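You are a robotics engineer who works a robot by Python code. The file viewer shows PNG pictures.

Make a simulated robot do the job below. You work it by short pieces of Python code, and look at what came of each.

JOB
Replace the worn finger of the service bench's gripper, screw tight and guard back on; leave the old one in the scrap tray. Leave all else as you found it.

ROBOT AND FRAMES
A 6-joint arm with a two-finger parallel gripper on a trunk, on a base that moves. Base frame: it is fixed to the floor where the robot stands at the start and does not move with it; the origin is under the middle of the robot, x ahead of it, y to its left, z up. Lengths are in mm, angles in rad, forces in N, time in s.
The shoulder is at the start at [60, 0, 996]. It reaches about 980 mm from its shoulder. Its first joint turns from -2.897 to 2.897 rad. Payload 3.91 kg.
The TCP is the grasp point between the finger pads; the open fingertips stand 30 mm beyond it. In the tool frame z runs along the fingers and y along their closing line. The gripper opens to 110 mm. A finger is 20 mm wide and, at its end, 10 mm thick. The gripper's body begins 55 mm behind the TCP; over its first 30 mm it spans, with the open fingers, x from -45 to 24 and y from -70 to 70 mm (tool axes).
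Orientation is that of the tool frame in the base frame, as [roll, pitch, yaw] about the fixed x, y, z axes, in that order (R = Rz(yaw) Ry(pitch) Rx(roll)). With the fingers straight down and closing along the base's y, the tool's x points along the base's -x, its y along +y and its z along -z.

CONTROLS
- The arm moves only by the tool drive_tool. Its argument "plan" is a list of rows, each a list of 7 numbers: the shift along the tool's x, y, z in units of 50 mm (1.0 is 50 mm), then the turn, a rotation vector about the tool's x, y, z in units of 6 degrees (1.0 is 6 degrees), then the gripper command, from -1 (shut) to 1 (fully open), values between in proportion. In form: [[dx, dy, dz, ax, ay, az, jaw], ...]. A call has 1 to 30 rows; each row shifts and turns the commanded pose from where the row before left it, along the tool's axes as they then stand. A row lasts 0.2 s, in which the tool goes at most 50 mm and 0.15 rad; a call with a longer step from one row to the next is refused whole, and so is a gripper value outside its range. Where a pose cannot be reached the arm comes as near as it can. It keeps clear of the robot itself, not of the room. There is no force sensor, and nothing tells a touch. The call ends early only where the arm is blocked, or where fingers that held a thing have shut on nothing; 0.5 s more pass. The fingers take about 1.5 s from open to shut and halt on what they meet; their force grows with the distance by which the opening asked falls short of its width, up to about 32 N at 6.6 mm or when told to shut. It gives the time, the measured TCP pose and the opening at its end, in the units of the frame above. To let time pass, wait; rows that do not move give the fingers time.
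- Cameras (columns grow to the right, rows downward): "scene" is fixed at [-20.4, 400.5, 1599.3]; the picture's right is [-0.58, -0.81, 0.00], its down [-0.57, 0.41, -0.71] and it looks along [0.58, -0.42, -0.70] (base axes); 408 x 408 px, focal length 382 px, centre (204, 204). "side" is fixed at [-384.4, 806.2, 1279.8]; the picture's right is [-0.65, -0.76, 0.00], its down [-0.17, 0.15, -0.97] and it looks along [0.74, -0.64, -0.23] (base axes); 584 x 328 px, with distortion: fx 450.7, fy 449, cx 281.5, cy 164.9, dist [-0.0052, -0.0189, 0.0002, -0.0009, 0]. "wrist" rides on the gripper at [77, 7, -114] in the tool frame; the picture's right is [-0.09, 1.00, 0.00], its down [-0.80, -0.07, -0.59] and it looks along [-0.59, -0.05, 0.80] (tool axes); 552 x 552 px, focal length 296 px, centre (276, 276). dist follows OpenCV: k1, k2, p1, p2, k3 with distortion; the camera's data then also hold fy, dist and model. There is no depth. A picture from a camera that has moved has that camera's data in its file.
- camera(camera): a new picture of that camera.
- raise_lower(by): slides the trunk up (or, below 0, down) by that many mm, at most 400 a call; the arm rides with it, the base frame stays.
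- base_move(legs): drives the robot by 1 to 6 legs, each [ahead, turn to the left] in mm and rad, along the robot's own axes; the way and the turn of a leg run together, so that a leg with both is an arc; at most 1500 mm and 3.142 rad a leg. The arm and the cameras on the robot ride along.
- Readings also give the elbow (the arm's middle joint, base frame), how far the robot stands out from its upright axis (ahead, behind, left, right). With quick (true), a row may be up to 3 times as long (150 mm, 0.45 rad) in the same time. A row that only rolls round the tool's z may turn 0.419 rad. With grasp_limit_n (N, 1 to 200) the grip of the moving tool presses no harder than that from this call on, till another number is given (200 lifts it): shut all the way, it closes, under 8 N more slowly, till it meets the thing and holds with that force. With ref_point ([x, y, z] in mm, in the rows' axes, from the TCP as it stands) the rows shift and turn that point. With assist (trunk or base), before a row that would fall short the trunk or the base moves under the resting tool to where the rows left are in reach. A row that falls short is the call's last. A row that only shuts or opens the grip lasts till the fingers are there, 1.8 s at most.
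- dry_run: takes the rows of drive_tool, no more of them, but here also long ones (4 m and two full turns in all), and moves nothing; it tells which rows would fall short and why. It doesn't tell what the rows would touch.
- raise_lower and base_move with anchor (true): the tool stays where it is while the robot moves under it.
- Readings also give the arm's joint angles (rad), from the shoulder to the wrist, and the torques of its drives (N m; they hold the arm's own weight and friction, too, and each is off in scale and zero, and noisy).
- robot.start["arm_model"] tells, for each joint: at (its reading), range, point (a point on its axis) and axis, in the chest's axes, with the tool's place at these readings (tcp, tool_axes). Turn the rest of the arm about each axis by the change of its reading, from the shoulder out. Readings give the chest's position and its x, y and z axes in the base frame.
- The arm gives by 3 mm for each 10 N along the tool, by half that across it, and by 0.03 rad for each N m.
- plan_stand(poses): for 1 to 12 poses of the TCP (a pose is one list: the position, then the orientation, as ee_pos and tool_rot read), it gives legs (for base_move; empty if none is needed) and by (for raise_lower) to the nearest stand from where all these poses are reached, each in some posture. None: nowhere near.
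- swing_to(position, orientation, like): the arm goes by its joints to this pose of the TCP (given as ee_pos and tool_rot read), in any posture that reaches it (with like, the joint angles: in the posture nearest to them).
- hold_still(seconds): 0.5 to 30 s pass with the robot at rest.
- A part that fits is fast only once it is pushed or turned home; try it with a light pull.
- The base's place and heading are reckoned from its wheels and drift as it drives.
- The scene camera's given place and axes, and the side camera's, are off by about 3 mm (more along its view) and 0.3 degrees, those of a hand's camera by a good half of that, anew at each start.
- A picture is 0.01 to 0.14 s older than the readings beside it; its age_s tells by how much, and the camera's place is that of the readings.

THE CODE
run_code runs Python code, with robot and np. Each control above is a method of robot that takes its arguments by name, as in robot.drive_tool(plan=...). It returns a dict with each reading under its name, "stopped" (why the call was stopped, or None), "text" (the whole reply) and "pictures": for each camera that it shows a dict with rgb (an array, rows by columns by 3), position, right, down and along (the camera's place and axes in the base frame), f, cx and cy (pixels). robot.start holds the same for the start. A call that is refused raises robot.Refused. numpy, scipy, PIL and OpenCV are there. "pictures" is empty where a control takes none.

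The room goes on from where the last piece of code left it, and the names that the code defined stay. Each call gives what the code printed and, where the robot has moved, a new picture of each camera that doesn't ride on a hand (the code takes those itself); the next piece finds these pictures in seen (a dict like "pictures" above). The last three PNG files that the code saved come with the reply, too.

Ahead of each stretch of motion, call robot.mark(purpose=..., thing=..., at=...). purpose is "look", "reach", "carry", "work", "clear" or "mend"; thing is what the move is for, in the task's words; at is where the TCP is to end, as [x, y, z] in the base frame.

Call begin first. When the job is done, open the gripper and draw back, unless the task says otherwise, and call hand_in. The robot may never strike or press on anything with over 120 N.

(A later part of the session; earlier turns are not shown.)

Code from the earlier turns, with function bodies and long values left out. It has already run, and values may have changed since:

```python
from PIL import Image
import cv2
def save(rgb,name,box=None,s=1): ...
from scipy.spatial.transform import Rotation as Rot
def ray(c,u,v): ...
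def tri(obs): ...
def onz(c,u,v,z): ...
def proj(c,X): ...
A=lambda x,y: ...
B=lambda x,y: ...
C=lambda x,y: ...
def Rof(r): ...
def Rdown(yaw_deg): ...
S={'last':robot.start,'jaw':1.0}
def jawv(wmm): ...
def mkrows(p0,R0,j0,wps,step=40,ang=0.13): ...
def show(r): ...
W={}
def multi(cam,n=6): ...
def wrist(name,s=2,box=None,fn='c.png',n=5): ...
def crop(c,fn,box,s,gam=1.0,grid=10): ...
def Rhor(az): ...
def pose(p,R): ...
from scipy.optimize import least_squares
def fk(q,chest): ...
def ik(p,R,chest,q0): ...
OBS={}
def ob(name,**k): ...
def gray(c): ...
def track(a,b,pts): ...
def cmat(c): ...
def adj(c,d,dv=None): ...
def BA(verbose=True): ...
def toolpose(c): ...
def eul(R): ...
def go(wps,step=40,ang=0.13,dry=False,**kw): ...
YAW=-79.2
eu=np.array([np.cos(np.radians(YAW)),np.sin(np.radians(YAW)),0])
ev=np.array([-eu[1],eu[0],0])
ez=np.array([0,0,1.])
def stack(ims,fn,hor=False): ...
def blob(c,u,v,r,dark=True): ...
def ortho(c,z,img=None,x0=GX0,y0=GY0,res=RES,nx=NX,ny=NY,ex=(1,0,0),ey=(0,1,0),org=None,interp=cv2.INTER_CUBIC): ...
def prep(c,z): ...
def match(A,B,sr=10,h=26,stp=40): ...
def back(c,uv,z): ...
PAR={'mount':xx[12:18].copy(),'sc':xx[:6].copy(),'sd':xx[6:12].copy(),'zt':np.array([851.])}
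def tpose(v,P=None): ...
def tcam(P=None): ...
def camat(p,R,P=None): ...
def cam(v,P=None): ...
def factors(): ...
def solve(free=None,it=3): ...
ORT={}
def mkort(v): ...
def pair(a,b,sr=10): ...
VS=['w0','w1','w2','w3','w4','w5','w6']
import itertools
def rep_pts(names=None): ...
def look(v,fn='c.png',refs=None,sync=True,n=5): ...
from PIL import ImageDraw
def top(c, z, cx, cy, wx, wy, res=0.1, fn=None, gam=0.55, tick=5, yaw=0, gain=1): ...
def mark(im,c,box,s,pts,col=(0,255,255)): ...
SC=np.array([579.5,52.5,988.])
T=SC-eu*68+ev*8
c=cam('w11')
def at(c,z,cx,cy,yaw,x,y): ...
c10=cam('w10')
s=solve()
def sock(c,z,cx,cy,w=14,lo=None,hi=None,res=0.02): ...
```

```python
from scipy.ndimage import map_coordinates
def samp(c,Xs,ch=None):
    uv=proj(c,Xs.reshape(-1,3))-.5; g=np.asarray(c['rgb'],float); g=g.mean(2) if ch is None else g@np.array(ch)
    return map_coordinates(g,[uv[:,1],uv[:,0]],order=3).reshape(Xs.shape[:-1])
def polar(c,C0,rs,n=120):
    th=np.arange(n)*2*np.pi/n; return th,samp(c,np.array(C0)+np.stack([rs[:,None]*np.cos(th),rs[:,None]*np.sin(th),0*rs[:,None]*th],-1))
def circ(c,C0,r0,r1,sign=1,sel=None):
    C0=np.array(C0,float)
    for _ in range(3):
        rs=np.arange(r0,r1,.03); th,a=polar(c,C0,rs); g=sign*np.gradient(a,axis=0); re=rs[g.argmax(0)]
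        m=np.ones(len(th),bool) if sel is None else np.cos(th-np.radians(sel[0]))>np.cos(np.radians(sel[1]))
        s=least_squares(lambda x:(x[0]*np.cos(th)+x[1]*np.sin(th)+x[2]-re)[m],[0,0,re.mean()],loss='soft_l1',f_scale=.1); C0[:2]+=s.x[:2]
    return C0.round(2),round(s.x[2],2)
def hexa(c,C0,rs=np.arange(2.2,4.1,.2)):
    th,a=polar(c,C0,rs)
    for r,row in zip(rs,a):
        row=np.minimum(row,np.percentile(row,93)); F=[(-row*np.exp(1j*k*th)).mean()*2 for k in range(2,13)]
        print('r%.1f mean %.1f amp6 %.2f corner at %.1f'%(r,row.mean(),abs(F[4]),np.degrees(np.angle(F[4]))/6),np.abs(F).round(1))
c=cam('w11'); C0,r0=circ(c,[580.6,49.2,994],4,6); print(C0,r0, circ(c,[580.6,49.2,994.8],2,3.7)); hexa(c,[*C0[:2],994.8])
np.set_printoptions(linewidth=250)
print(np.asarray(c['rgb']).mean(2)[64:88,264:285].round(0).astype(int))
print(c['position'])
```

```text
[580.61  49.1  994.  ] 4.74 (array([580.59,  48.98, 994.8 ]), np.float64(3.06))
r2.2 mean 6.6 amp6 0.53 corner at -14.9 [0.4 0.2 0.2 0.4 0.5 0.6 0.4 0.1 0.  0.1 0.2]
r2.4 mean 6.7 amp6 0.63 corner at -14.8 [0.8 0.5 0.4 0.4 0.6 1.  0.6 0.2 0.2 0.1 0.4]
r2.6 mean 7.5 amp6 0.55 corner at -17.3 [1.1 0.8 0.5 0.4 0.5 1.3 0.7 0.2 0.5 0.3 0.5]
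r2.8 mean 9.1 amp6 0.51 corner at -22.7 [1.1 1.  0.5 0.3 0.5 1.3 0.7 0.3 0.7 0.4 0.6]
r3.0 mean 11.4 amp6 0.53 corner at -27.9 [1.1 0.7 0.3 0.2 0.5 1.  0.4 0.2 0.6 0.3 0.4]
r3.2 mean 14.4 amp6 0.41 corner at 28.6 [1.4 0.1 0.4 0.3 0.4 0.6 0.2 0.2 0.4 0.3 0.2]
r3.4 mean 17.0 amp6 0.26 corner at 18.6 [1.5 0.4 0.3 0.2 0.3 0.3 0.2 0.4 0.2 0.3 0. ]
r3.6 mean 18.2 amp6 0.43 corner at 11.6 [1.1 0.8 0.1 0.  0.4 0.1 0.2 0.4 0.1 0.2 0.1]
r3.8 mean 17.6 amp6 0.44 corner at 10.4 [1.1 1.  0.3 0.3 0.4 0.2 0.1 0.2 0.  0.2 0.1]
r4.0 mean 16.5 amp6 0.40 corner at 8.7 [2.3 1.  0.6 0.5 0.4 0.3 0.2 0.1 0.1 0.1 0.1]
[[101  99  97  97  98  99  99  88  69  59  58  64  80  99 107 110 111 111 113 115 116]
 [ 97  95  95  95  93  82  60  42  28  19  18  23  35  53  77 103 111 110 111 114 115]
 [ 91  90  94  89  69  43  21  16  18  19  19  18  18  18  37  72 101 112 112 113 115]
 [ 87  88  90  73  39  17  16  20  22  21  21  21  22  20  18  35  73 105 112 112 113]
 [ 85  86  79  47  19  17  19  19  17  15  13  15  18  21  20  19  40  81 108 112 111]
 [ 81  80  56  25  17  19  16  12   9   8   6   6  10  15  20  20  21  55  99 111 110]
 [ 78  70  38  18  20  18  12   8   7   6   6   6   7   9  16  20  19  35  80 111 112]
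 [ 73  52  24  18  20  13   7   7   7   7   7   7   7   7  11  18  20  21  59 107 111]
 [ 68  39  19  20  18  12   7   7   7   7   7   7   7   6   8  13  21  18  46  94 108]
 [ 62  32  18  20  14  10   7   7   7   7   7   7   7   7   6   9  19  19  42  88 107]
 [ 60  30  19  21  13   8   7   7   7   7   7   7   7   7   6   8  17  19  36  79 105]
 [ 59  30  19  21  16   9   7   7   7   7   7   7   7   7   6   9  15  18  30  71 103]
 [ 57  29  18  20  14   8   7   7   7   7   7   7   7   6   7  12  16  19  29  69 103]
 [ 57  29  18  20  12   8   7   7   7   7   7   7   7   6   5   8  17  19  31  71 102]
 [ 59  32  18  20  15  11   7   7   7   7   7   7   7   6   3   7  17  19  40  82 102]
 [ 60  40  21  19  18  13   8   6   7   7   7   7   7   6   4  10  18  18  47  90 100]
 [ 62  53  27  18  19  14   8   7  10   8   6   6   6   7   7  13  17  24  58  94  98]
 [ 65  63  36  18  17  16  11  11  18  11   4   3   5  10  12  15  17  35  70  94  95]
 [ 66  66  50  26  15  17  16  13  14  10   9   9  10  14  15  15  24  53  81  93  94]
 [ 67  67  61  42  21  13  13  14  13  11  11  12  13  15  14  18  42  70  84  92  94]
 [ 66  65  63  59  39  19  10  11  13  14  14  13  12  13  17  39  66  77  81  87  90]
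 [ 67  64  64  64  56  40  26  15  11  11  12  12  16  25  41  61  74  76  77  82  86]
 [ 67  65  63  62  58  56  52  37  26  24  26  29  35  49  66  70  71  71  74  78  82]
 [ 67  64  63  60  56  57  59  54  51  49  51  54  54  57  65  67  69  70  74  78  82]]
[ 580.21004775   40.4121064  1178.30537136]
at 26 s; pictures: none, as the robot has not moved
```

```python
BO=np.array([755.9,-30,854.7]); BX=-eu.copy(); BY=ev*0.5+ez*0.8660254; BN=np.cross(BX,BY)
PAR['bp']=np.zeros(3)
def bplane(P=None):
    a=(P or PAR)['bp']; return BO+BN*a[0],BX+BN*a[1],BY+BN*a[2]
def bback(c,uv,P=None):
    o,ex,ey=bplane(P); n=np.cross(ex,ey); d=np.c_[(uv-[c['cx'],c['cy']])/[c['f'],c.get('fy',c['f'])],np.ones(len(uv))]@np.stack([c['right'],c['down'],c['along']])
    Q=c['position']+d*(((o-c['position'])@n)/(d@n))[:,None]-BO; return np.c_[Q@BX,Q@BY]
BORT={};BM={}
def mkbort(v):
    c=cam(v); o,ex,ey=bplane(); a=cv2.GaussianBlur(np.asarray(c['rgb'],np.float32),(0,0),1.5)
    m=np.ones(a.shape[:2],bool)
    if v[0]=='w':
        vv,uu=np.mgrid[:552,:552]; m=(vv<322-0.063*uu)&~(a[...,2]>a[...,0]*1.12)
    m[:2]=0;m[:,:2]=0;m[:,-2:]=0; m=cv2.erode(m.astype(np.uint8),np.ones((7,7)))
    kw=dict(res=.5,nx=820,ny=600,ex=ex,ey=ey,org=o)
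    O=ortho(c,0,np.asarray(c['rgb'],np.float32)@np.array([.3,.5,.2],np.float32),**kw); Mk=(ortho(c,0,m,interp=cv2.INTER_LINEAR,**kw)>.99).astype(np.float32)
    Gb=lambda s:cv2.GaussianBlur(O*Mk,(0,0),s)/(cv2.GaussianBlur(Mk,(0,0),s)+1e-6)
    BORT[v]=((Gb(3)-Gb(8))*Mk,Mk,c,(o,ex,ey))
def bpair(A,B,sr=12,h=24,stp=30,thr=.93):
    a,ma,ca,pa=BORT[A]; b,mb,cb,pb=BORT[B]; out=[]; ok=cv2.erode((ma*mb).astype(np.uint8),np.ones((2*h+9,2*h+9)))
    for y in range(h+sr,600-h-sr-1,stp):
        for x in range(h+sr,820-h-sr-1,stp):
            if not ok[y,x]: continue
            t=a[y-h:y+h+1,x-h:x+h+1]
            if t.std()<1: continue
            s=cv2.matchTemplate(b[y-h-sr:y+h+sr+1,x-h-sr:x+h+sr+1],t,cv2.TM_CCOEFF_NORMED); j,i=np.unravel_index(s.argmax(),s.shape)
            if s[j,i]<thr or min(i,j)<1 or max(i,j)>2*sr-1: continue
            g=np.array([s[j,i+1]-s[j,i-1],s[j+1,i]-s[j-1,i]])/2; hxy=(s[j+1,i+1]+s[j-1,i-1]-s[j+1,i-1]-s[j-1,i+1])/4
            H=-np.array([[s[j,i+1]+s[j,i-1]-2*s[j,i],hxy],[hxy,s[j+1,i]+s[j-1,i]-2*s[j,i]]],float); ew,V=np.linalg.eigh(H)
            if ew[0]<2e-3: continue
            d=np.linalg.solve(H,g)
            if abs(d).max()>1.5: continue
            d=d+[i-sr,j-sr]; sg=np.sqrt((1-s[j,i]+.005)/ew*0.1*.25+0.12**2); out.append((x*.5,y*.5,*(d*.5),*(np.diag(1/sg)@V.T).ravel()))
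    if len(out)<3: BM.pop((A,B),None); return 0
    m=np.array(out); P3=lambda pl,q:pl[0]+q[:,:1]*pl[1]+q[:,1:]*pl[2]
    BM[A,B]=(proj(ca,P3(pa,m[:,:2])),proj(cb,P3(pb,m[:,:2]+m[:,2:4])),m[:,4:].reshape(-1,2,2)); return len(m)
factors0=factors
def factors():
    F=factors0()+[(['bp'],lambda P:P['bp']/[10,.1,.1])]
    vk=lambda v:[v[:2]] if v[:2] in('sc','sd') else ['v'+v]
    for (a,b),(ua,ub,L) in BM.items():
        F.append((vk(a)+vk(b)+['mount','bp'],lambda P,a=a,b=b,ua=ua,ub=ub,L=L:np.einsum('nij,nj->ni',L,bback(cam(a,P),ua,P)-bback(cam(b,P),ub,P)).ravel()/1.5,2))
    return F
BV=['w1','w2','w3','w4','w5','w10','w11','sc']
for rep in range(2):
    for v in BV: mkbort(v)
    print({a+b:bpair(a,b,thr=.93 if b!='sc' else .88) for a,b in itertools.combinations(BV,2)}); s=solve()
    print(PAR['bp'].round(4),PAR['zt'],PAR['mount'][:3].round(2),np.degrees(PAR['mount'][3:]).round(2),PAR['tip'])
for (a,b),(ua,ub,L) in BM.items():
    d=bback(cam(a),ua)-bback(cam(b),ub); print(a,b,np.median(d,0).round(2),np.median(abs(d),0).round(2),end='; ')
print(); rep_pts(['pin','spot']); print(circ(cam('w11'),[580.6,49.1,994],4,6))
for v in VS: print(v,tpose(v)[0].round(2),eul(tpose(v)[1]),PAR['v'+v][:3].round(2))
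zk=tpose('w9')[0][2]-PAR['zt'][0]-2.5; print('key z in tool',zk)
stack([crop(W[v],'a.png',(245,105,290,235),7,0.45,5) for v in ('w9','w10','w11')],'a.png',True);
```

```text
{'w1w2': 63, 'w1w3': 11, 'w1w4': 0, 'w1w5': 4, 'w1w10': 31, 'w1w11': 5, 'w1sc': 58, 'w2w3': 13, 'w2w4': 3, 'w2w5': 5, 'w2w10': 33, 'w2w11': 6, 'w2sc': 58, 'w3w4': 20, 'w3w5': 27, 'w3w10': 42, 'w3w11': 32, 'w3sc': 46, 'w4w5': 30, 'w4w10': 25, 'w4w11': 30, 'w4sc': 31, 'w5w10': 32, 'w5w11': 44, 'w5sc': 44, 'w10w11': 36, 'w10sc': 66, 'w11sc': 82}
[-0.357   0.0018 -0.0013] [850.33608531] [ 1.06  0.56 -2.73] [-0.04  0.02  0.07] [ 9.52763204 30.03782748  0.83366687]
{'w1w2': 64, 'w1w3': 11, 'w1w4': 0, 'w1w5': 4, 'w1w10': 31, 'w1w11': 5, 'w1sc': 58, 'w2w3': 13, 'w2w4': 3, 'w2w5': 5, 'w2w10': 33, 'w2w11': 6, 'w2sc': 61, 'w3w4': 21, 'w3w5': 27, 'w3w10': 42, 'w3w11': 32, 'w3sc': 45, 'w4w5': 30, 'w4w10': 25, 'w4w11': 30, 'w4sc': 30, 'w5w10': 32, 'w5w11': 44, 'w5sc': 43, 'w10w11': 36, 'w10sc': 67, 'w11sc': 80}
[-0.3735  0.0018 -0.0012] [850.36270027] [ 1.06  0.56 -2.76] [-0.04  0.02  0.07] [ 9.52879694 30.02984726  0.83804709]
w1 w2 [-0.   -0.01] [0.01 0.02]; w1 w3 [-0.07 -0.07] [0.09 0.14]; w1 w5 [-0.04  0.03] [0.08 0.18]; w1 w10 [-0.02 -0.01] [0.07 0.08]; w1 w11 [-0.1   0.14] [0.1  0.21]; w1 sc [ 0.01 -0.05] [0.14 0.11]; w2 w3 [0.01 0.07] [0.11 0.15]; w2 w4 [0.05 0.16] [0.05 0.18]; w2 w5 [0.   0.16] [0.09 0.18]; w2 w10 [-0.01  0.03] [0.07 0.08]; w2 w11 [-0.    0.17] [0.08 0.19]; w2 sc [ 0.03 -0.03] [0.12 0.12]; w3 w4 [-0.02  0.  ] [0.07 0.04]; w3 w5 [-0.01  0.  ] [0.05 0.03]; w3 w10 [0.02 0.01] [0.04 0.05]; w3 w11 [ 0. -0.] [0.06 0.02]; w3 sc [-0.02  0.05] [0.13 0.1 ]; w4 w5 [ 0.   -0.01] [0.01 0.02]; w4 w10 [0.01 0.02] [0.08 0.09]; w4 w11 [ 0.01 -0.01] [0.02 0.03]; w4 sc [-0.05  0.03] [0.12 0.09]; w5 w10 [0.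   0.03] [0.07 0.08]; w5 w11 [ 0.01 -0.02] [0.02 0.02]; w5 sc [-0.01  0.01] [0.12 0.1 ]; w10 w11 [ 0.01 -0.01] [0.09 0.07]; w10 sc [0.03 0.02] [0.12 0.11]; w11 sc [0.01 0.  ] [0.13 0.09]; 
pin [582.6   38.02 988.71] {'w11': 0.0, 'w10': 0.0}
spot [ 582.38   59.78 1026.97] {'w11': 0.1, 'w3': 0.2, 'w4': 0.2, 'w5': 0.2, 'w10': 0.1}
(array([580.57,  49.17, 994.  ]), np.float64(4.75))
w0 [ 292.68 -194.37 1205.94] [ 1.7998e+02  5.0000e-02 -1.8000e+02] [-0.32  0.63 -0.16]
w1 [ 585.    -75.2  1150.11] [-1.7991e+02  3.0000e-02 -7.8780e+01] [ 0.2  -0.8  -0.19]
w2 [ 583.24  -76.52 1150.12] [-1.799e+02  5.000e-02 -7.886e+01] [0.84 0.48 0.32]
w3 [ 582.71   38.91 1052.54] [179.78  -0.39 -79.41] [-0.69  0.31 -0.46]
w4 [ 574.2    83.42 1000.9 ] [-1.7978e+02  1.5000e-01 -7.9010e+01] [ 0.1  -1.58 -0.4 ]
w5 [ 574.15   83.85 1023.28] [-1.7976e+02  1.4000e-01 -7.9010e+01] [0.35 0.45 0.08]
w6 [619.74 -98.27 909.28] [-1.798e+02  1.600e-01 -7.902e+01] [ 0.44 -0.47  0.58]
w7 [843.77 -85.7  944.13] [179.54   0.2  -87.28] [ 1.47  0.8  -2.37]
w8 [868.58 -77.22 882.91] [-1.7984e+02 -1.2000e-01 -8.7280e+01] [-0.12  0.78  0.31]
w9 [866.59 -77.45 880.81] [-1.7985e+02 -1.3000e-01 -8.7780e+01] [ 0.49 -0.05  1.11]
w10 [ 633.19   19.6  1062.78] [-1.7985e+02  1.7000e-01 -7.9390e+01] [-0.31  0.2   0.48]
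w11 [ 573.96  119.43 1062.38] [-1.7992e+02  1.4000e-01 -7.9350e+01] [ 0.46 -0.37  0.08]
key z in tool 27.948178114130656
at 26 s; pictures: a.png
```

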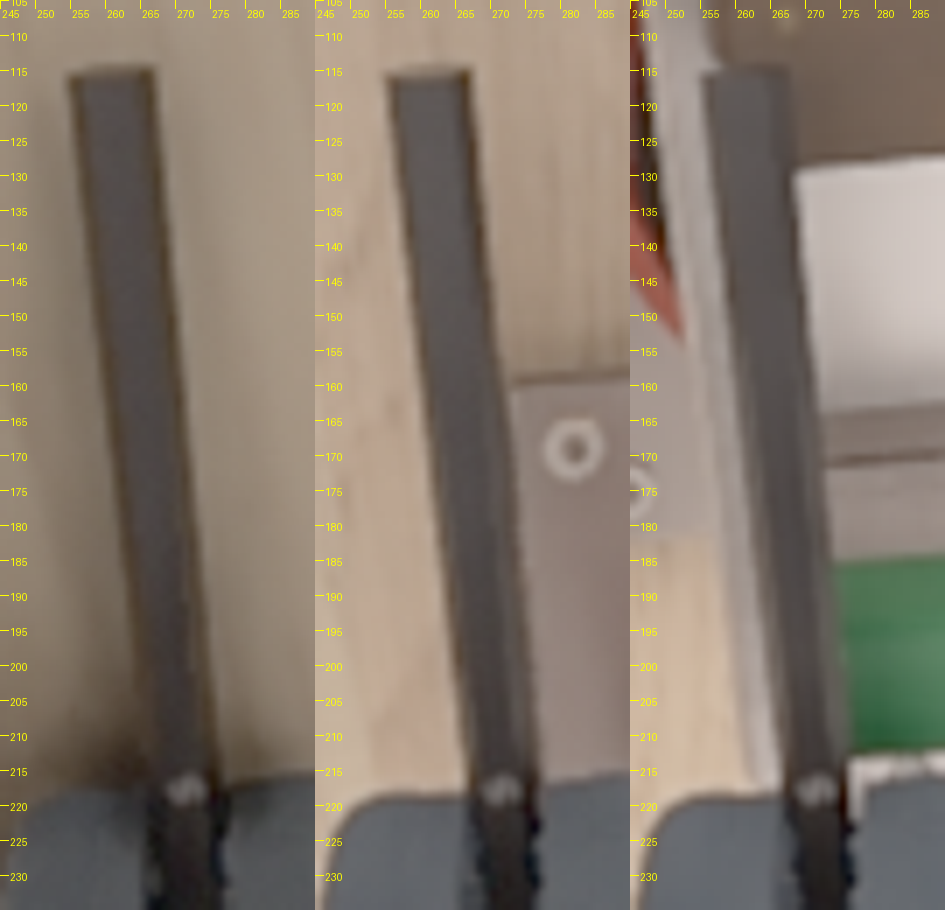

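```python
def onplane(c,u,v,n,d0):
    p,d=ray(c,u,v); n=np.array(n,float); return p+d*(d0-p@n)/(d@n)
KT=onplane(tcam(),261.2,115.3,ez,zk); KM=onplane(tcam(),270.7,205,ez,zk); print('key tip in tool',KT.round(2),KM.round(2))
SC=np.array([580.57,49.17,994.7])
S['p'],S['R']=tpose('w11')
LOG=[]; S['pc'],S['Rc']=S['p'].copy(),S['R'].copy()
def run_rows(rows,quiet=False,**kw):
    r=robot.drive_tool(plan=rows,**kw); S['last']=r; S['jaw']=rows[-1][6]
    for row in rows:
        d=np.array(row[:3])*50; dR=Rot.from_rotvec(np.radians(6)*np.array(row[3:6])).as_matrix()
        S['p']=S['p']+S['R']@d; S['R']=S['R']@dR; S['pc']=S['pc']+S['Rc']@d; S['Rc']=S['Rc']@dR
    LOG.append((rows,{k:v for k,v in r.items() if k!='pictures'},S['pc'].copy(),S['Rc'].copy()))
    if not quiet or r['stopped']:
        print('t',r['time_s'],'pos',r['ee_pos'],'w',r['width'],'stop',r['stopped'],'q',r['joint angles'],'tq',r['joint torques']); print('  read-cmd',(r['ee_pos']-S['p']).round(1),rvd(Rof(r),S['R']))
    return r
def rvd(A,B): return np.degrees(Rot.from_matrix(A@B.T).as_rotvec()).round(2)
def go(wps,step=40,ang=0.13,dry=False,**kw):
    rows=mkrows(S['p'],S['R'],S['jaw'],wps,step,ang); rows=[[0. if abs(x)<1e-9 else x for x in r] for r in rows]
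    if dry:
        r=robot.dry_run(plan=rows); print(len(rows),r['text']); return r
    return run_rows(rows,**kw)
def look(v,fn='c.png',sync=True,n=5,quiet=False):
    wrist(v,fn=fn or '/tmp/x.png',n=n); PAR['v'+v]=np.zeros(6); W[v]['pc']=S['pc'].copy(); W[v]['Rc']=S['Rc'].copy()
    if v not in VS: VS.append(v)
    for rep in range(2):
        mkort(v); mkbort(v)
        cand=sorted([a for a in REF if a!=v],key=lambda a:-(ORT[a][0][1][::8,::8]*ORT[v][0][1][::8,::8]).sum())[:5]
        nm=sum(pair(a,v,12 if rep==0 else 6) for a in cand); nb=sum(bpair(a,v,thr=.93 if a!='sc' else .88) for a in BREF if a!=v); s=solve(['v'+v])
    p,R=tpose(v)
    if not quiet: print(v,'vis',p.round(2),'sd',s['v'+v][:3].round(2),'vis-cmd',(p-S['p']).round(2),rvd(R,S['R']),'vis-pure',(p-S['pc']).round(2),rvd(R,S['Rc']),'m',nm,nb)
    if v not in REF: ORT.pop(v)
    if v not in BREF: BORT.pop(v)
    if sync: S['p'],S['R']=p,R
    return cam(v)
REF=['w1','w3','w4','w6','w7','w8','w10','w11']; BREF=['w1','w3','w5','w10','w11','sc']
for v in REF: mkort(v)
def slerp(A,B,s): return A@Rot.from_rotvec(s*Rot.from_matrix(A.T@B).as_rotvec()).as_matrix()
RH=Rhor(70.8); dH=RH[:,2]
pH=SC+ez*11-dH*3-RH@KT
R0=S['R']; wps=[]
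for s_,F in ((.1,[577,75,1052]),(.35,[577,45,1066]),(.7,[577,38,1068])):
    R=slerp(R0,RH,s_); wps.append((np.array(F)-R[:,2]*28,R))
wps.append((pH,RH)); print(pH)
r=go(wps,step=25,ang=.11,dry=True)
if 'every row' in r['text']:
    robot.mark(purpose='carry',thing='hex key',at=list(pH))
    go(wps,step=25,ang=.11); c=look('w12'); print('tip',S['p']+S['R']@KT-SC)
```

```text
key tip in tool [58.6   0.08 27.95] [17.47  0.08 27.95]
[ 570.47005019   19.91615338 1064.29608204]
18 every row is in reach
t 30.4 pos [572.4, 19.8, 1065.2] w 4.7 stop None q [0.443, 0.358, 0.0, 2.217, 1.475, 1.63, -2.576] tq [-0.22, -15.21, -0.05, -6.2, 0.51, 0.93, 0.0]
  read-cmd [ 1.9 -0.1  0.9] [-0.04  0.1   0.26]
w12 vis [ 572.42   18.96 1065.13] sd [0.18 0.12 0.15] vis-cmd [ 1.95 -0.96  0.83] [0.03 0.06 0.26] vis-pure [ 1.95 -0.96  0.83] [0.03 0.06 0.26] m 0 150
tip [ 0.77859473 -3.7130513  11.83813102]
at 30 s; pictures: scene, side, c.png
```

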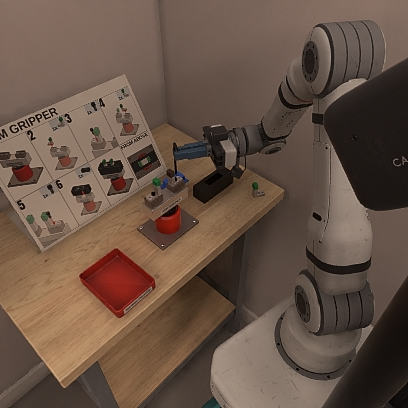

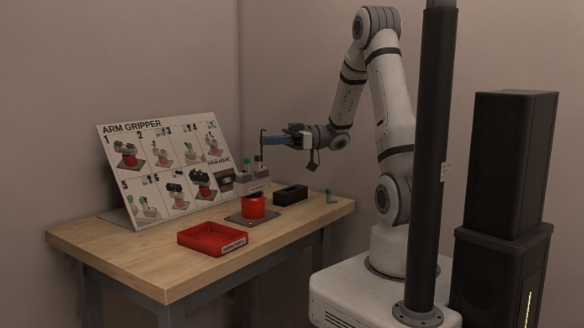

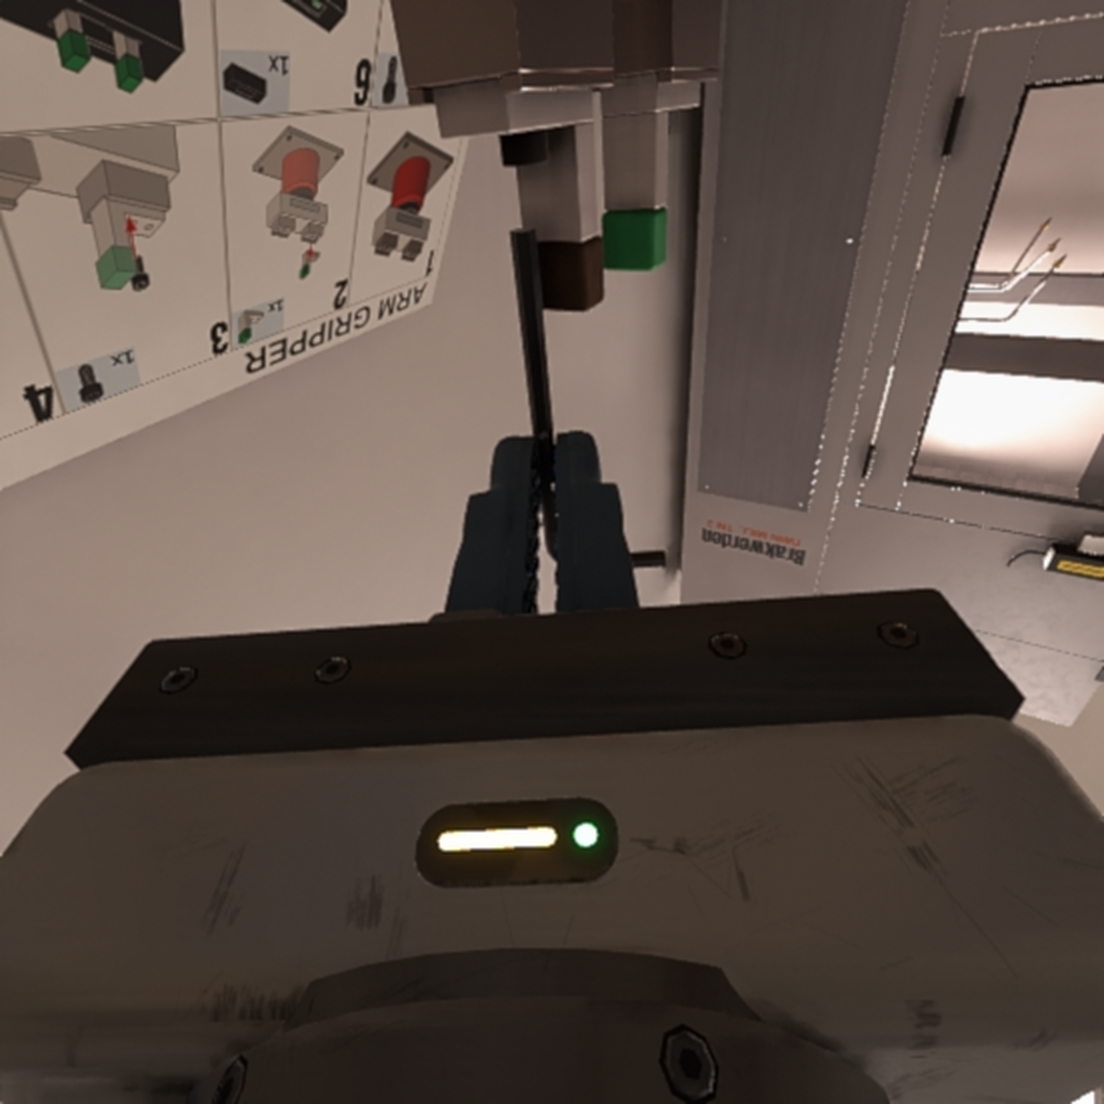

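```python
def ring(C,r,n=24): th=np.arange(n)*2*np.pi/n; return [np.array(C)+r*np.array([np.cos(t),np.sin(t),0]) for t in th]
def dots(im,c,box,s,pts,col=(0,255,255)):
    d=ImageDraw.Draw(im)
    for q in pts:
        u,v=proj(c,q); x,y=(u-box[0])*s,(v-box[1])*s; d.ellipse([x-1,y-1,x+1,y+1],fill=col)
    return im
def ov(v,box,s,pts,gam=.5): c=cam(v); return dots(crop(c,'/tmp/x.png',box,s,gam,5),c,box,s,pts)
def tip(): return S['p']+S['R']@KT
pts=ring(SC,4.85)+[PAR['pfA'],PAR['pfB']]
i1=ov('w12',(210,40,310,130),8,pts)
robot.mark(purpose='work',thing='hex key into screw',at=list(S['p']+SC-tip()-ez*3))
go([(S['p']+SC+ez*3-tip(),None,None,2.5)]); c=look('w13',fn=None); print('tip',(tip()-SC).round(2))
stack([i1,ov('w13',(210,55,310,135),8,pts)],'a.png')
W['sc13']=multi('scene',8);W['sd13']=multi('side',8)
kp=[tip()-S['R'][:,0]*k for k in range(0,92,10)]
stack([ov('sc13',(160,135,190,190),16,kp+[SC]),ov('sd13',(245,125,275,180),16,kp+[SC])],'b.png',True);
```

```text
t 31.7 pos [571.3, 25.0, 1056.4] w 4.7 stop None q [0.435, 0.374, 0.0, 2.231, 1.48, 1.621, -2.604] tq [0.24, -14.45, -0.1, -5.99, 0.46, 1.01, -0.1]
  read-cmd [-0.3  2.3  0.1] [-0.12  0.07 -0.06]
w13 vis [ 570.69   23.56 1056.04] sd [0.15 0.12 0.14] vis-cmd [-0.95  0.89 -0.25] [-0.05 -0.01  0.01] vis-pure [ 0.97 -0.07  0.59] [-0.01  0.05  0.28] m 0 162
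tip [-0.95  0.84  2.73]
at 32 s; pictures: scene, side, a.png, x.png, b.png
```

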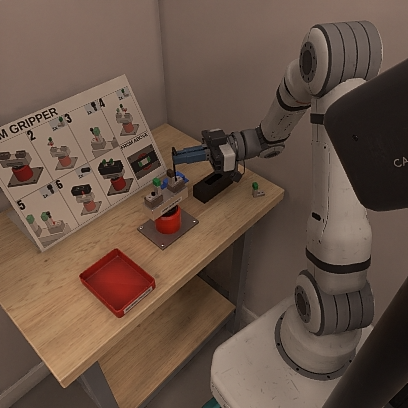

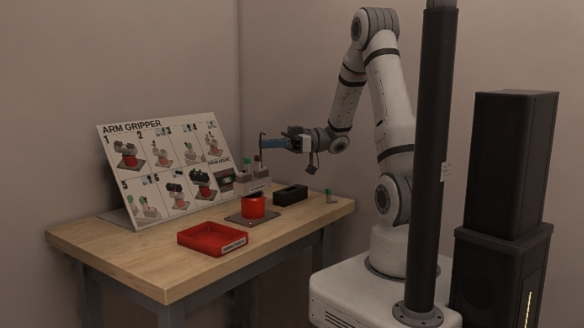

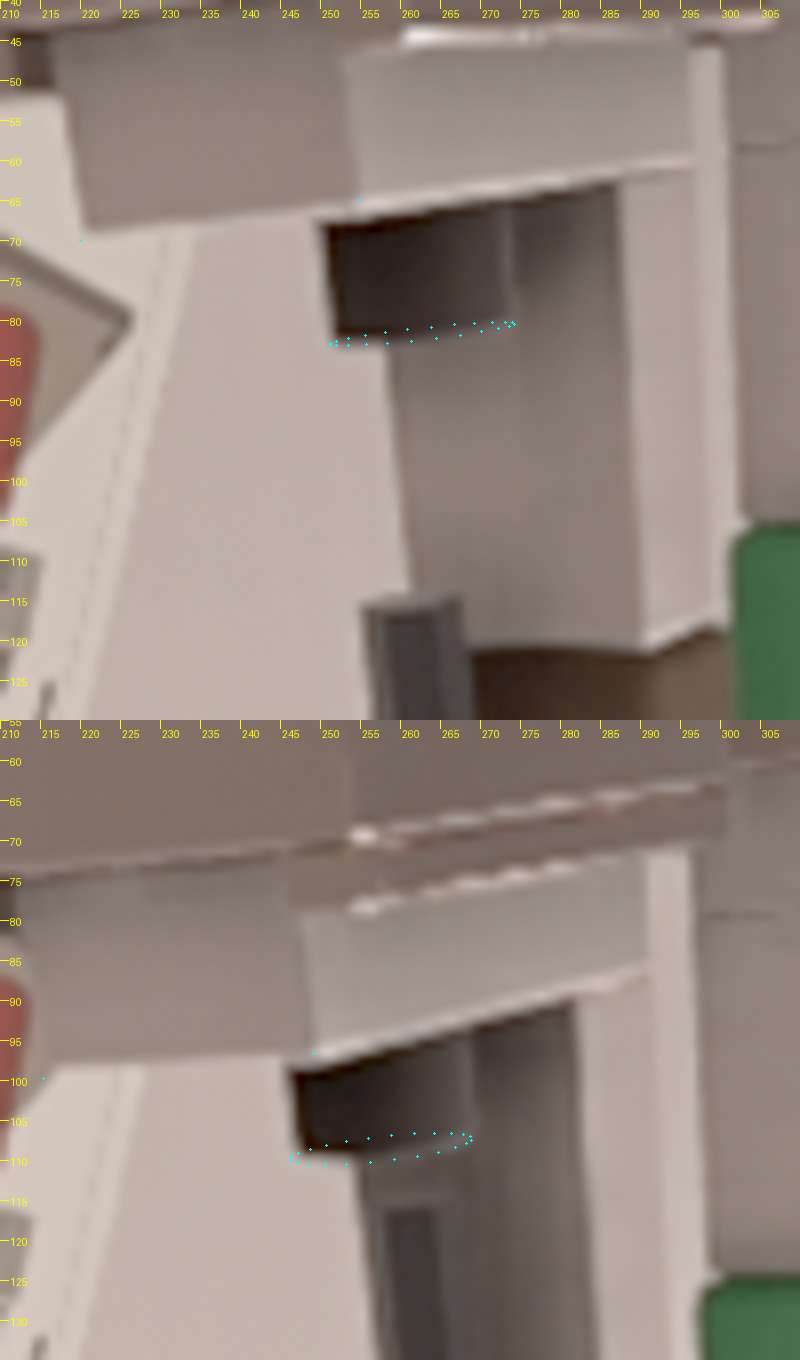

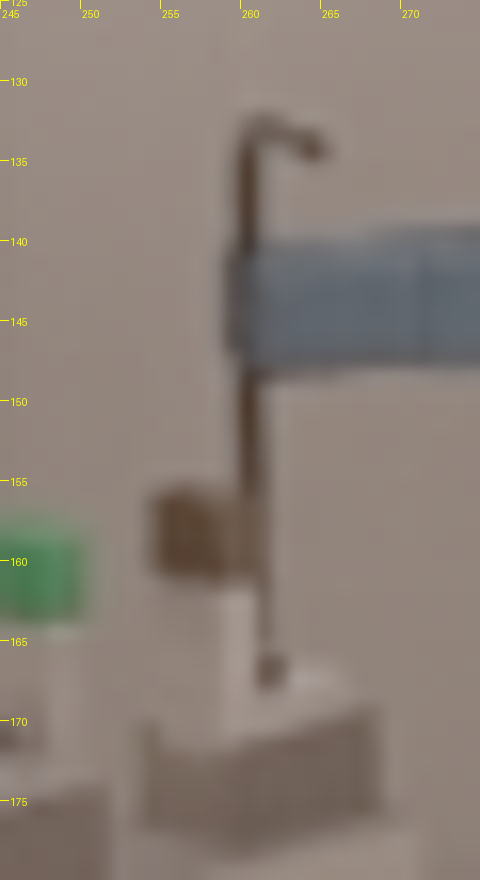

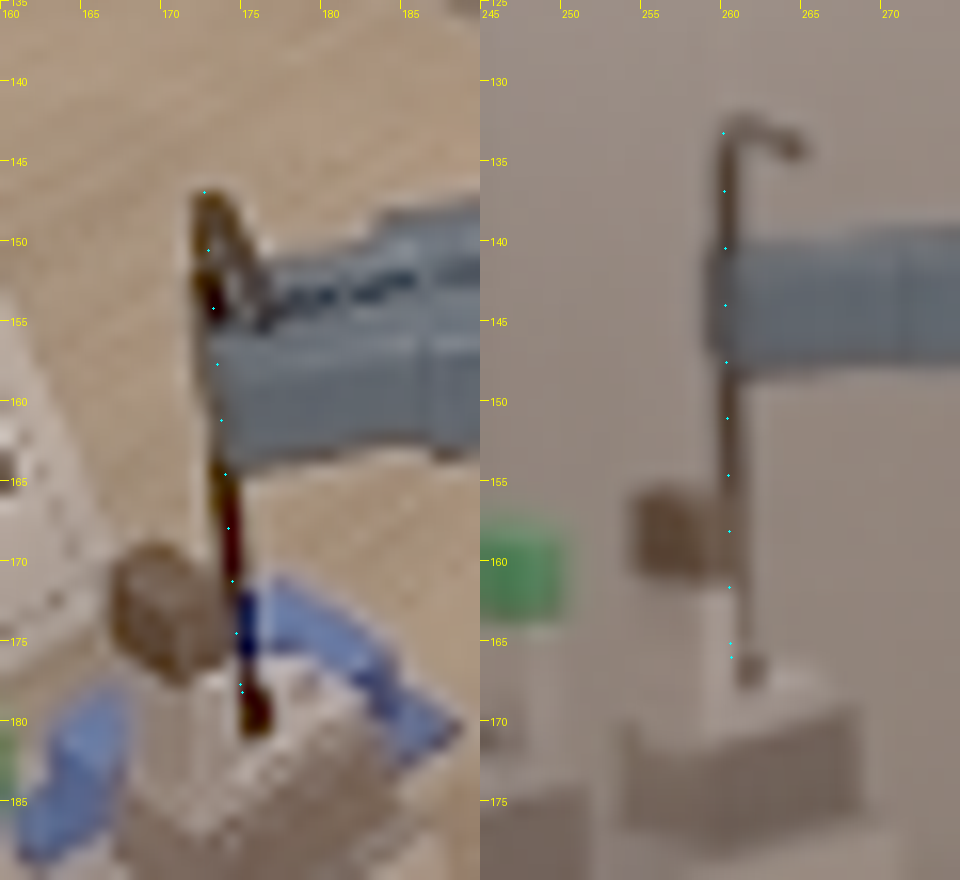

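```python
_crop=crop
def crop(c,fn,box,s,gam=1.0,grid=10):
    return _crop(c,fn or '/tmp/x.bmp',box,s,gam,grid)
def ov(v,box,s,pts=(),gam=.5): c=cam(v); return dots(crop(c,None,box,s,gam,5),c,box,s,pts)
_wrist=wrist
def wrist(name,fn='c.png',**k): return _wrist(name,fn='/tmp/x.bmp' if fn=='/tmp/x.png' else fn,**k)
def keyline(v,bg,T,ax,ks):
    c=cam(v); a=(np.asarray(W[v]['rgb'],float).mean(2)); b=(np.asarray(W[bg]['rgb'],float).mean(2)); out=[]
    for k in ks:
        u,vv=proj(c,T+ax*k); r=int(vv); u2,v2=proj(c,T+ax*(k+1)); u=u+(u2-u)*(r+.5-vv)/(v2-vv)
        i=np.arange(int(u)-2,int(u)+4); q=a[r,i]/b[r,i]; d=(max(q[0],q[-1])*.92-q).clip(0); out.append(((d*(i+.5)).sum()/d.sum()-u)*((T-c['position'])@c['along'])/c['f'])
    return np.round(out,2)
print('scene offset to the right, mm',keyline('sc13','sc7',tip(),-S['R'][:,0],[8,11,14,20,23,26,29,32,35,38]))
print('side',keyline('sd13','sd',tip(),-S['R'][:,0],[31,34,37,40,43,72,75,78,81]))
print(proj(cam('sc7'),SC),proj(cam('sc7'),SC+cam('sc7')['right']*4.85-ez*3),proj(cam('sc7'),PAR['ppin']))
print(np.asarray(W['sc7']['rgb']).mean(2)[175:184,171:183].round().astype(int))
SC2=SC-eu*70
print(proj(cam('sc7'),SC2-ez*3),blob(W['sc7'],153.3,193.8,4))
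rep_pts(['gNR','gFR','gNRb'])
for n in ('gNR','gFR','gNRb','sNR','sNL'): print(n,(np.array(OBS[n]['sc'])-proj(cam('sc'),PAR['p'+n])).round(2))
Cn=np.mean([PAR['p'+n] for n in('sNR','sNL','sFR','sFL')],0); print(Cn,(SC-Cn)@eu,(SC-Cn)@ev)
```

```text
scene offset to the right, mm [ 0.78 -0.05  0.2   0.27  0.14  0.37  0.26  0.24  0.21 -0.1 ]
side [0.64 0.6  0.58 0.42 0.35 0.59 0.57 0.48 0.54]
[175.1506126  178.29655506] [177.23821267 179.24306197] [178.69494136 177.94541639]
[[ 36  29  26  45  58  39  38  49  54  49  54  55]
 [ 31  24  28  79  55  98 128 125  96  50  46  54]
 [ 27  74 132  83  19  81 124  92  68 108  71  27]
 [ 64  86  80  82   3  12 103  69  78 112 122  82]
 [ 62  86  81  92   6   4  91 109 112 119  97  61]
 [ 62  77  78  92   7   8  90 106  93  61  65  59]
 [ 63  82  77  82  50  74 123  94  59  73  60  49]
 [ 64  84  72  72  98  94  63  68  53  50  51  45]
 [ 64  82  75  95 111  64  81  55  44  45  43  43]]
[153.25674579 193.82177878] (np.float64(153.36040249433105), np.float64(193.85856009070295))
gNR [563.57  19.44 999.82] {'sc': 0.2, 'sd': 0.5, 'w1': 0.5, 'w2': 0.2, 'w3': 0.2, 'w4': 0.3}
gFR [607.05  27.47 999.71] {'sc': 0.2, 'w1': 0.6, 'w2': 1.0, 'w3': 0.2, 'w4': 0.4}
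gNRb [563.86  19.14 960.98] {'sc': 0.1, 'sd': 0.5, 'w1': 0.4, 'w2': 0.2, 'w3': 0.2, 'w4': 0.0}
gNR [-0.15  0.06]
gFR [-0.2   0.01]
gNRb [ 0.08 -0.05]
sNR [-0.32  0.58]
sNL [-0.2  0.4]
[574.20573686  83.49512876 860.5759905 ] 34.90968035662047 -0.18035320902128696
at 32 s; pictures: none, as the robot has not moved
```

```python
go([(S['p']+SC+ez*1.0-tip(),None,None,1.2)]); c=look('w14',fn=None); print('tip',(tip()-SC).round(2))
ov('w14',(225,85,295,135),12,pts).save('a.png')
```

```text
t 32.4 pos [572.2, 22.3, 1052.9] w 4.7 stop None q [0.438, 0.38, 0.0, 2.225, 1.478, 1.623, -2.609] tq [-0.61, -14.97, -0.26, -6.0, 0.64, 0.97, -0.07]
  read-cmd [ 0.6 -0.4 -1.4] [-0.05  0.03  0.04]
w14 vis [ 571.54   21.89 1053.93] sd [0.15 0.12 0.14] vis-cmd [-0.09 -0.84 -0.39] [-0.02 -0.02  0.01] vis-pure [ 0.88 -0.9   0.2 ] [-0.04  0.03  0.29] m 0 165
tip [-0.08 -0.86  0.61]
at 32 s; pictures: scene, side, a.png
```

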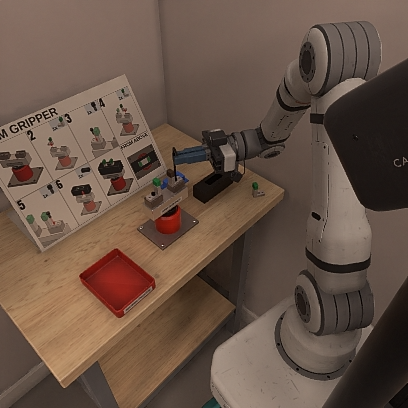

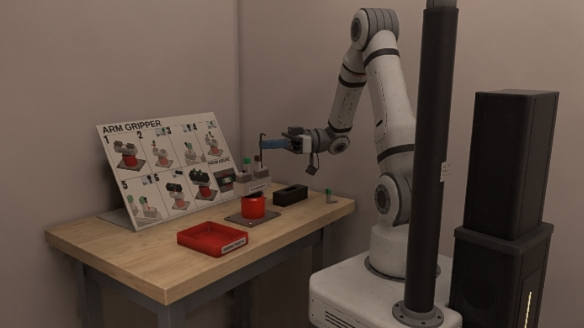

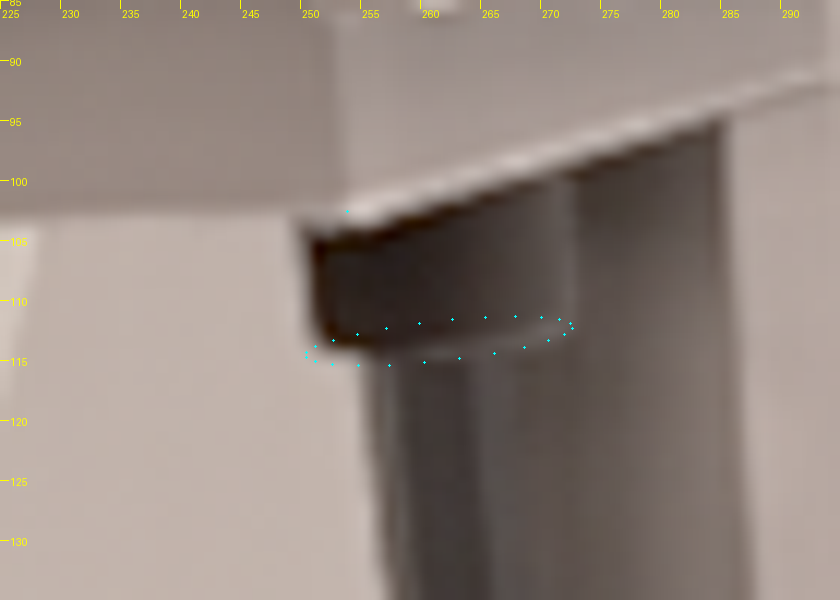

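```python
p=S['p']+[0.1,0.5,-0.4]
go([(p,None),(p,None),(p,None)]); c=look('w15',fn=None); print('tip',(tip()-SC).round(2))
```

```text
t 33.1 pos [570.3, 22.9, 1053.8] w 4.7 stop None q [0.436, 0.38, 0.0, 2.229, 1.478, 1.623, -2.611] tq [-0.19, -15.23, -0.19, -5.84, 0.53, 1.07, -0.01]
  read-cmd [-1.3  0.5  0.3] [-0.07  0.09 -0.09]
w15 vis [ 571.23   22.65 1053.38] sd [0.15 0.12 0.14] vis-cmd [-0.41  0.26 -0.14] [-0.01  0.01  0.  ] vis-pure [ 0.47 -0.63  0.06] [-0.05  0.04  0.29] m 0 162
tip [-0.4  -0.11  0.06]
at 33 s; pictures: scene, side
```

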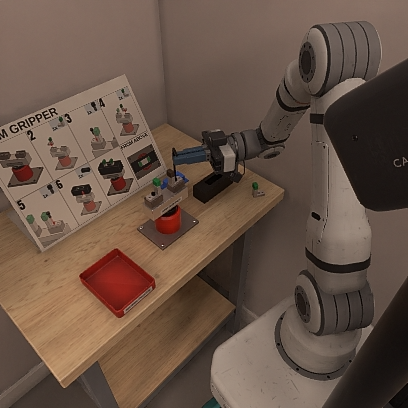

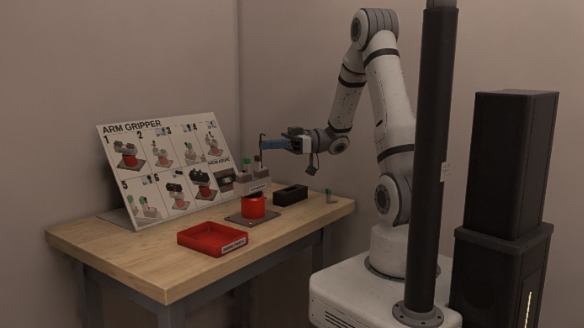

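```python
p=S['p']+[0.3,0.1,-1.3]
go([(p,None,None,.5)]); c=look('w16',fn=None,sync=False); 
def vtip(v): p,R=tpose(v); return p+R@KT
print('tip',(vtip('w16')-SC).round(2))
ov('w16',(225,85,295,135),12,pts).save('a.png')
```

```text
t 33.9 pos [570.4, 22.9, 1053.4] w 4.7 stop None q [0.436, 0.382, 0.0, 2.229, 1.478, 1.623, -2.611] tq [-0.51, -14.65, -0.18, -6.09, 0.59, 1.0, -0.08]
  read-cmd [-1.1  0.2  1.3] [-0.05  0.08 -0.09]
w16 vis [ 571.38   22.7  1053.12] sd [0.15 0.12 0.14] vis-cmd [-0.15 -0.05  1.03] [ 0.   -0.01 -0.01] vis-pure [ 0.32 -0.68  1.09] [-0.05  0.03  0.28] m 0 165
tip [-0.24 -0.05 -0.2 ]
at 34 s; pictures: scene, side, a.png
```

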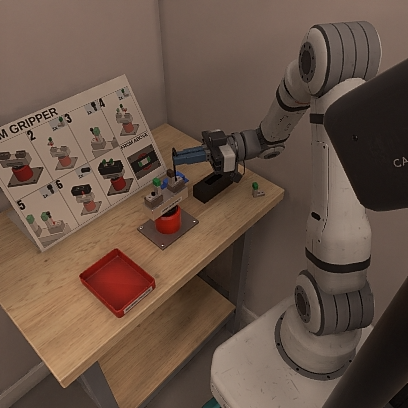

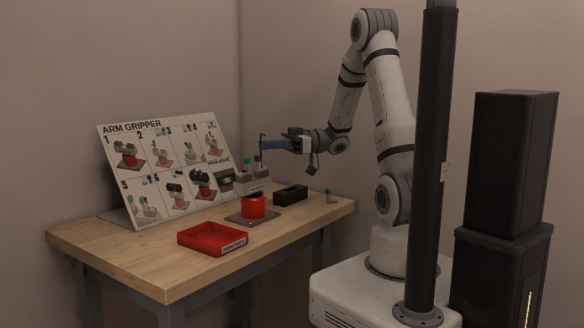

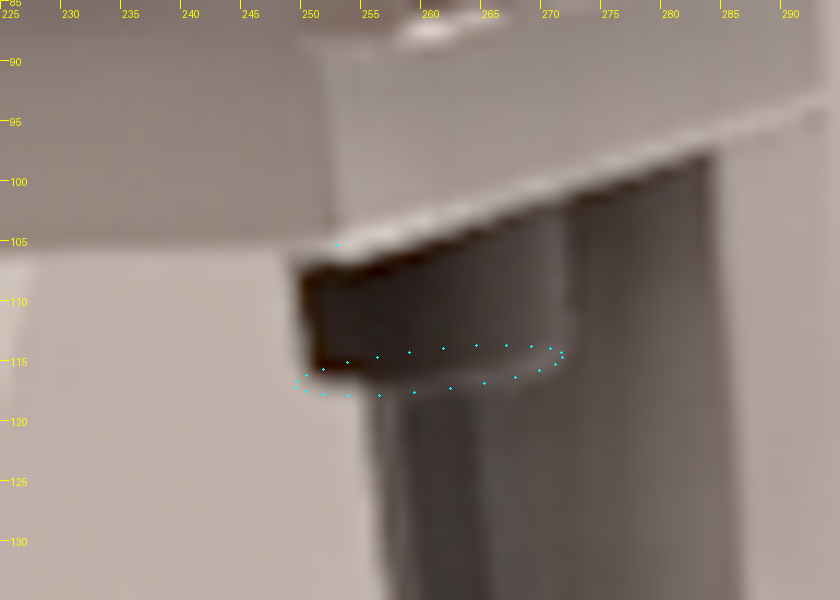

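```python
go([(S['p']+[0.05,0,-1.5],None,None,.5)]); c=look('w17',fn=None,sync=False); print('tip',(vtip('w17')-SC).round(2))
```

```text
t 34.8 pos [571.7, 24.5, 1052.8] w 4.7 stop None q [0.436, 0.386, 0.0, 2.229, 1.48, 1.625, -2.615] tq [-0.34, -13.71, -0.18, -5.1, 0.23, 0.29, -0.07]
  read-cmd [0.1 1.8 2.2] [ 0.15 -0.02  0.07]
w17 vis [ 571.45   22.63 1052.35] sd [0.15 0.12 0.14] vis-cmd [-0.13 -0.12  1.77] [ 0.19 -0.11  0.01] vis-pure [ 0.33 -0.75  1.83] [ 0.14 -0.08  0.3 ] m 0 163
tip [-0.07  0.07 -0.87]
at 35 s; pictures: scene, side
```

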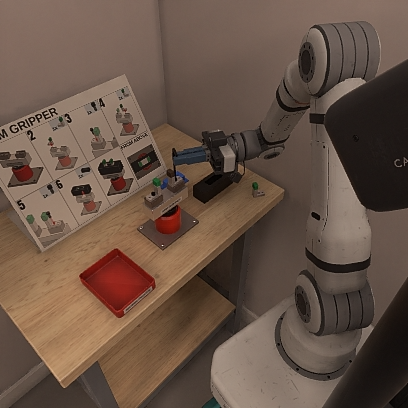

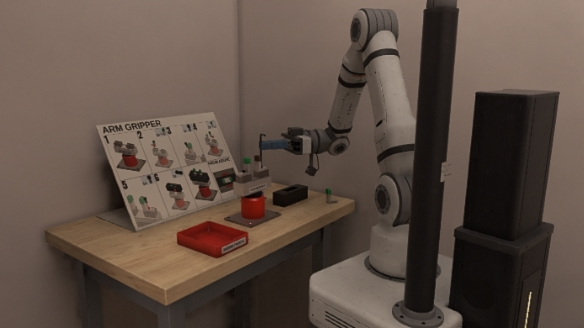

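```python
def Rz(d): return Rot.from_euler('z',d,degrees=True).as_matrix()
def twist(deg,axis,dz=0,n=None,**kw):
    n=n or int(np.ceil(abs(deg)/2)); a=np.array([axis[0],axis[1],0]); 
    return go([(a+Rz(deg*(i+1)/n)@(S['p']-a)+ez*dz*(i+1)/n,Rz(deg*(i+1)/n)@S['R']) for i in range(n)],**kw)
NV=[18]
def lk(**k):
    v='w%d'%NV[0]; NV[0]+=1; look(v,**{'fn':None,'sync':False,**k}); return v
def azim(R): return round(np.degrees(np.arctan2(R[1,2],R[0,2])),1)
twist(-5,SC,dz=-0.6); v=lk(); print('tip',(vtip(v)-SC).round(2),azim(tpose(v)[1]))
```

```text
t 35.7 pos [568.9, 23.4, 1052.8] w 4.7 stop None q [0.44, 0.353, 0.0, 2.29, 1.555, 1.583, -2.642] tq [-0.82, -12.18, -0.14, -4.43, -0.03, -0.32, -0.12]
  read-cmd [-0.4 -0.2  2.8] [ 0.2  -0.1  -0.09]
w18 vis [ 568.89   23.31 1052.4 ] sd [0.15 0.11 0.13] vis-cmd [-0.42 -0.32  2.41] [ 0.3  -0.2   0.25] vis-pure [ 0.04 -0.97  2.47] [ 0.25 -0.16  0.54] m 0 171
tip [-0.38  0.03 -0.75] 66.3
at 36 s; pictures: scene, side
```

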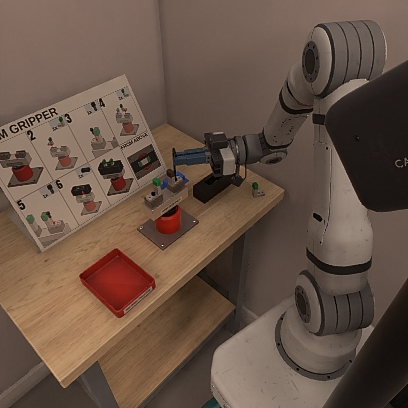

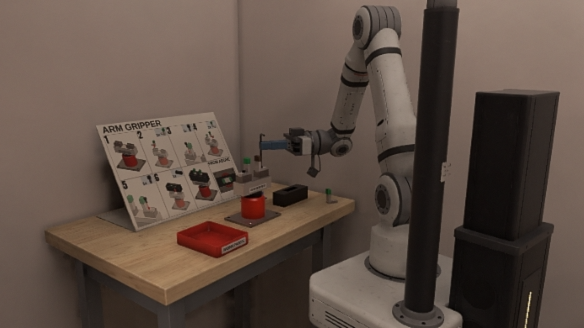

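```python
for i in range(4):
    r=twist(-5,SC,quiet=True); v=lk(quiet=True); d=vtip(v)-SC; print(v,'tip',d.round(2),azim(tpose(v)[1]),rvd(tpose(v)[1],S['R']),r['joint torques'],r['joint angles'][3],r['width'])
    if d[2]<-1.3 or r['stopped']: break
ov(v,(215,85,345,295),5,pts).save('a.png')
```

```text
w19 tip [-0.23  0.2  -1.03] 61.2 [ 0.1  -0.23  0.14] [-0.81, -10.75, -0.06, -4.11, 0.01, -0.19, -0.1] 2.351 4.7
w20 tip [-0.39  0.24 -0.9 ] 56.5 [ 0.22 -0.39  0.36] [-0.54, -10.49, -0.28, -3.73, -0.23, -0.42, -0.07] 2.407 4.7
w21 tip [-0.38  0.47 -1.15] 51.3 [ 0.18 -0.26  0.2 ] [0.02, -9.86, -0.22, -3.75, -0.26, -0.33, 0.01] 2.466 4.7
w22 tip [-0.38  0.14 -0.9 ] 46.1 [ 0.35 -0.41 -0.03] [-0.61, -9.4, -0.26, -3.51, -0.07, -0.23, -0.08] 2.52 4.7
at 39 s; pictures: scene, side, a.png
```

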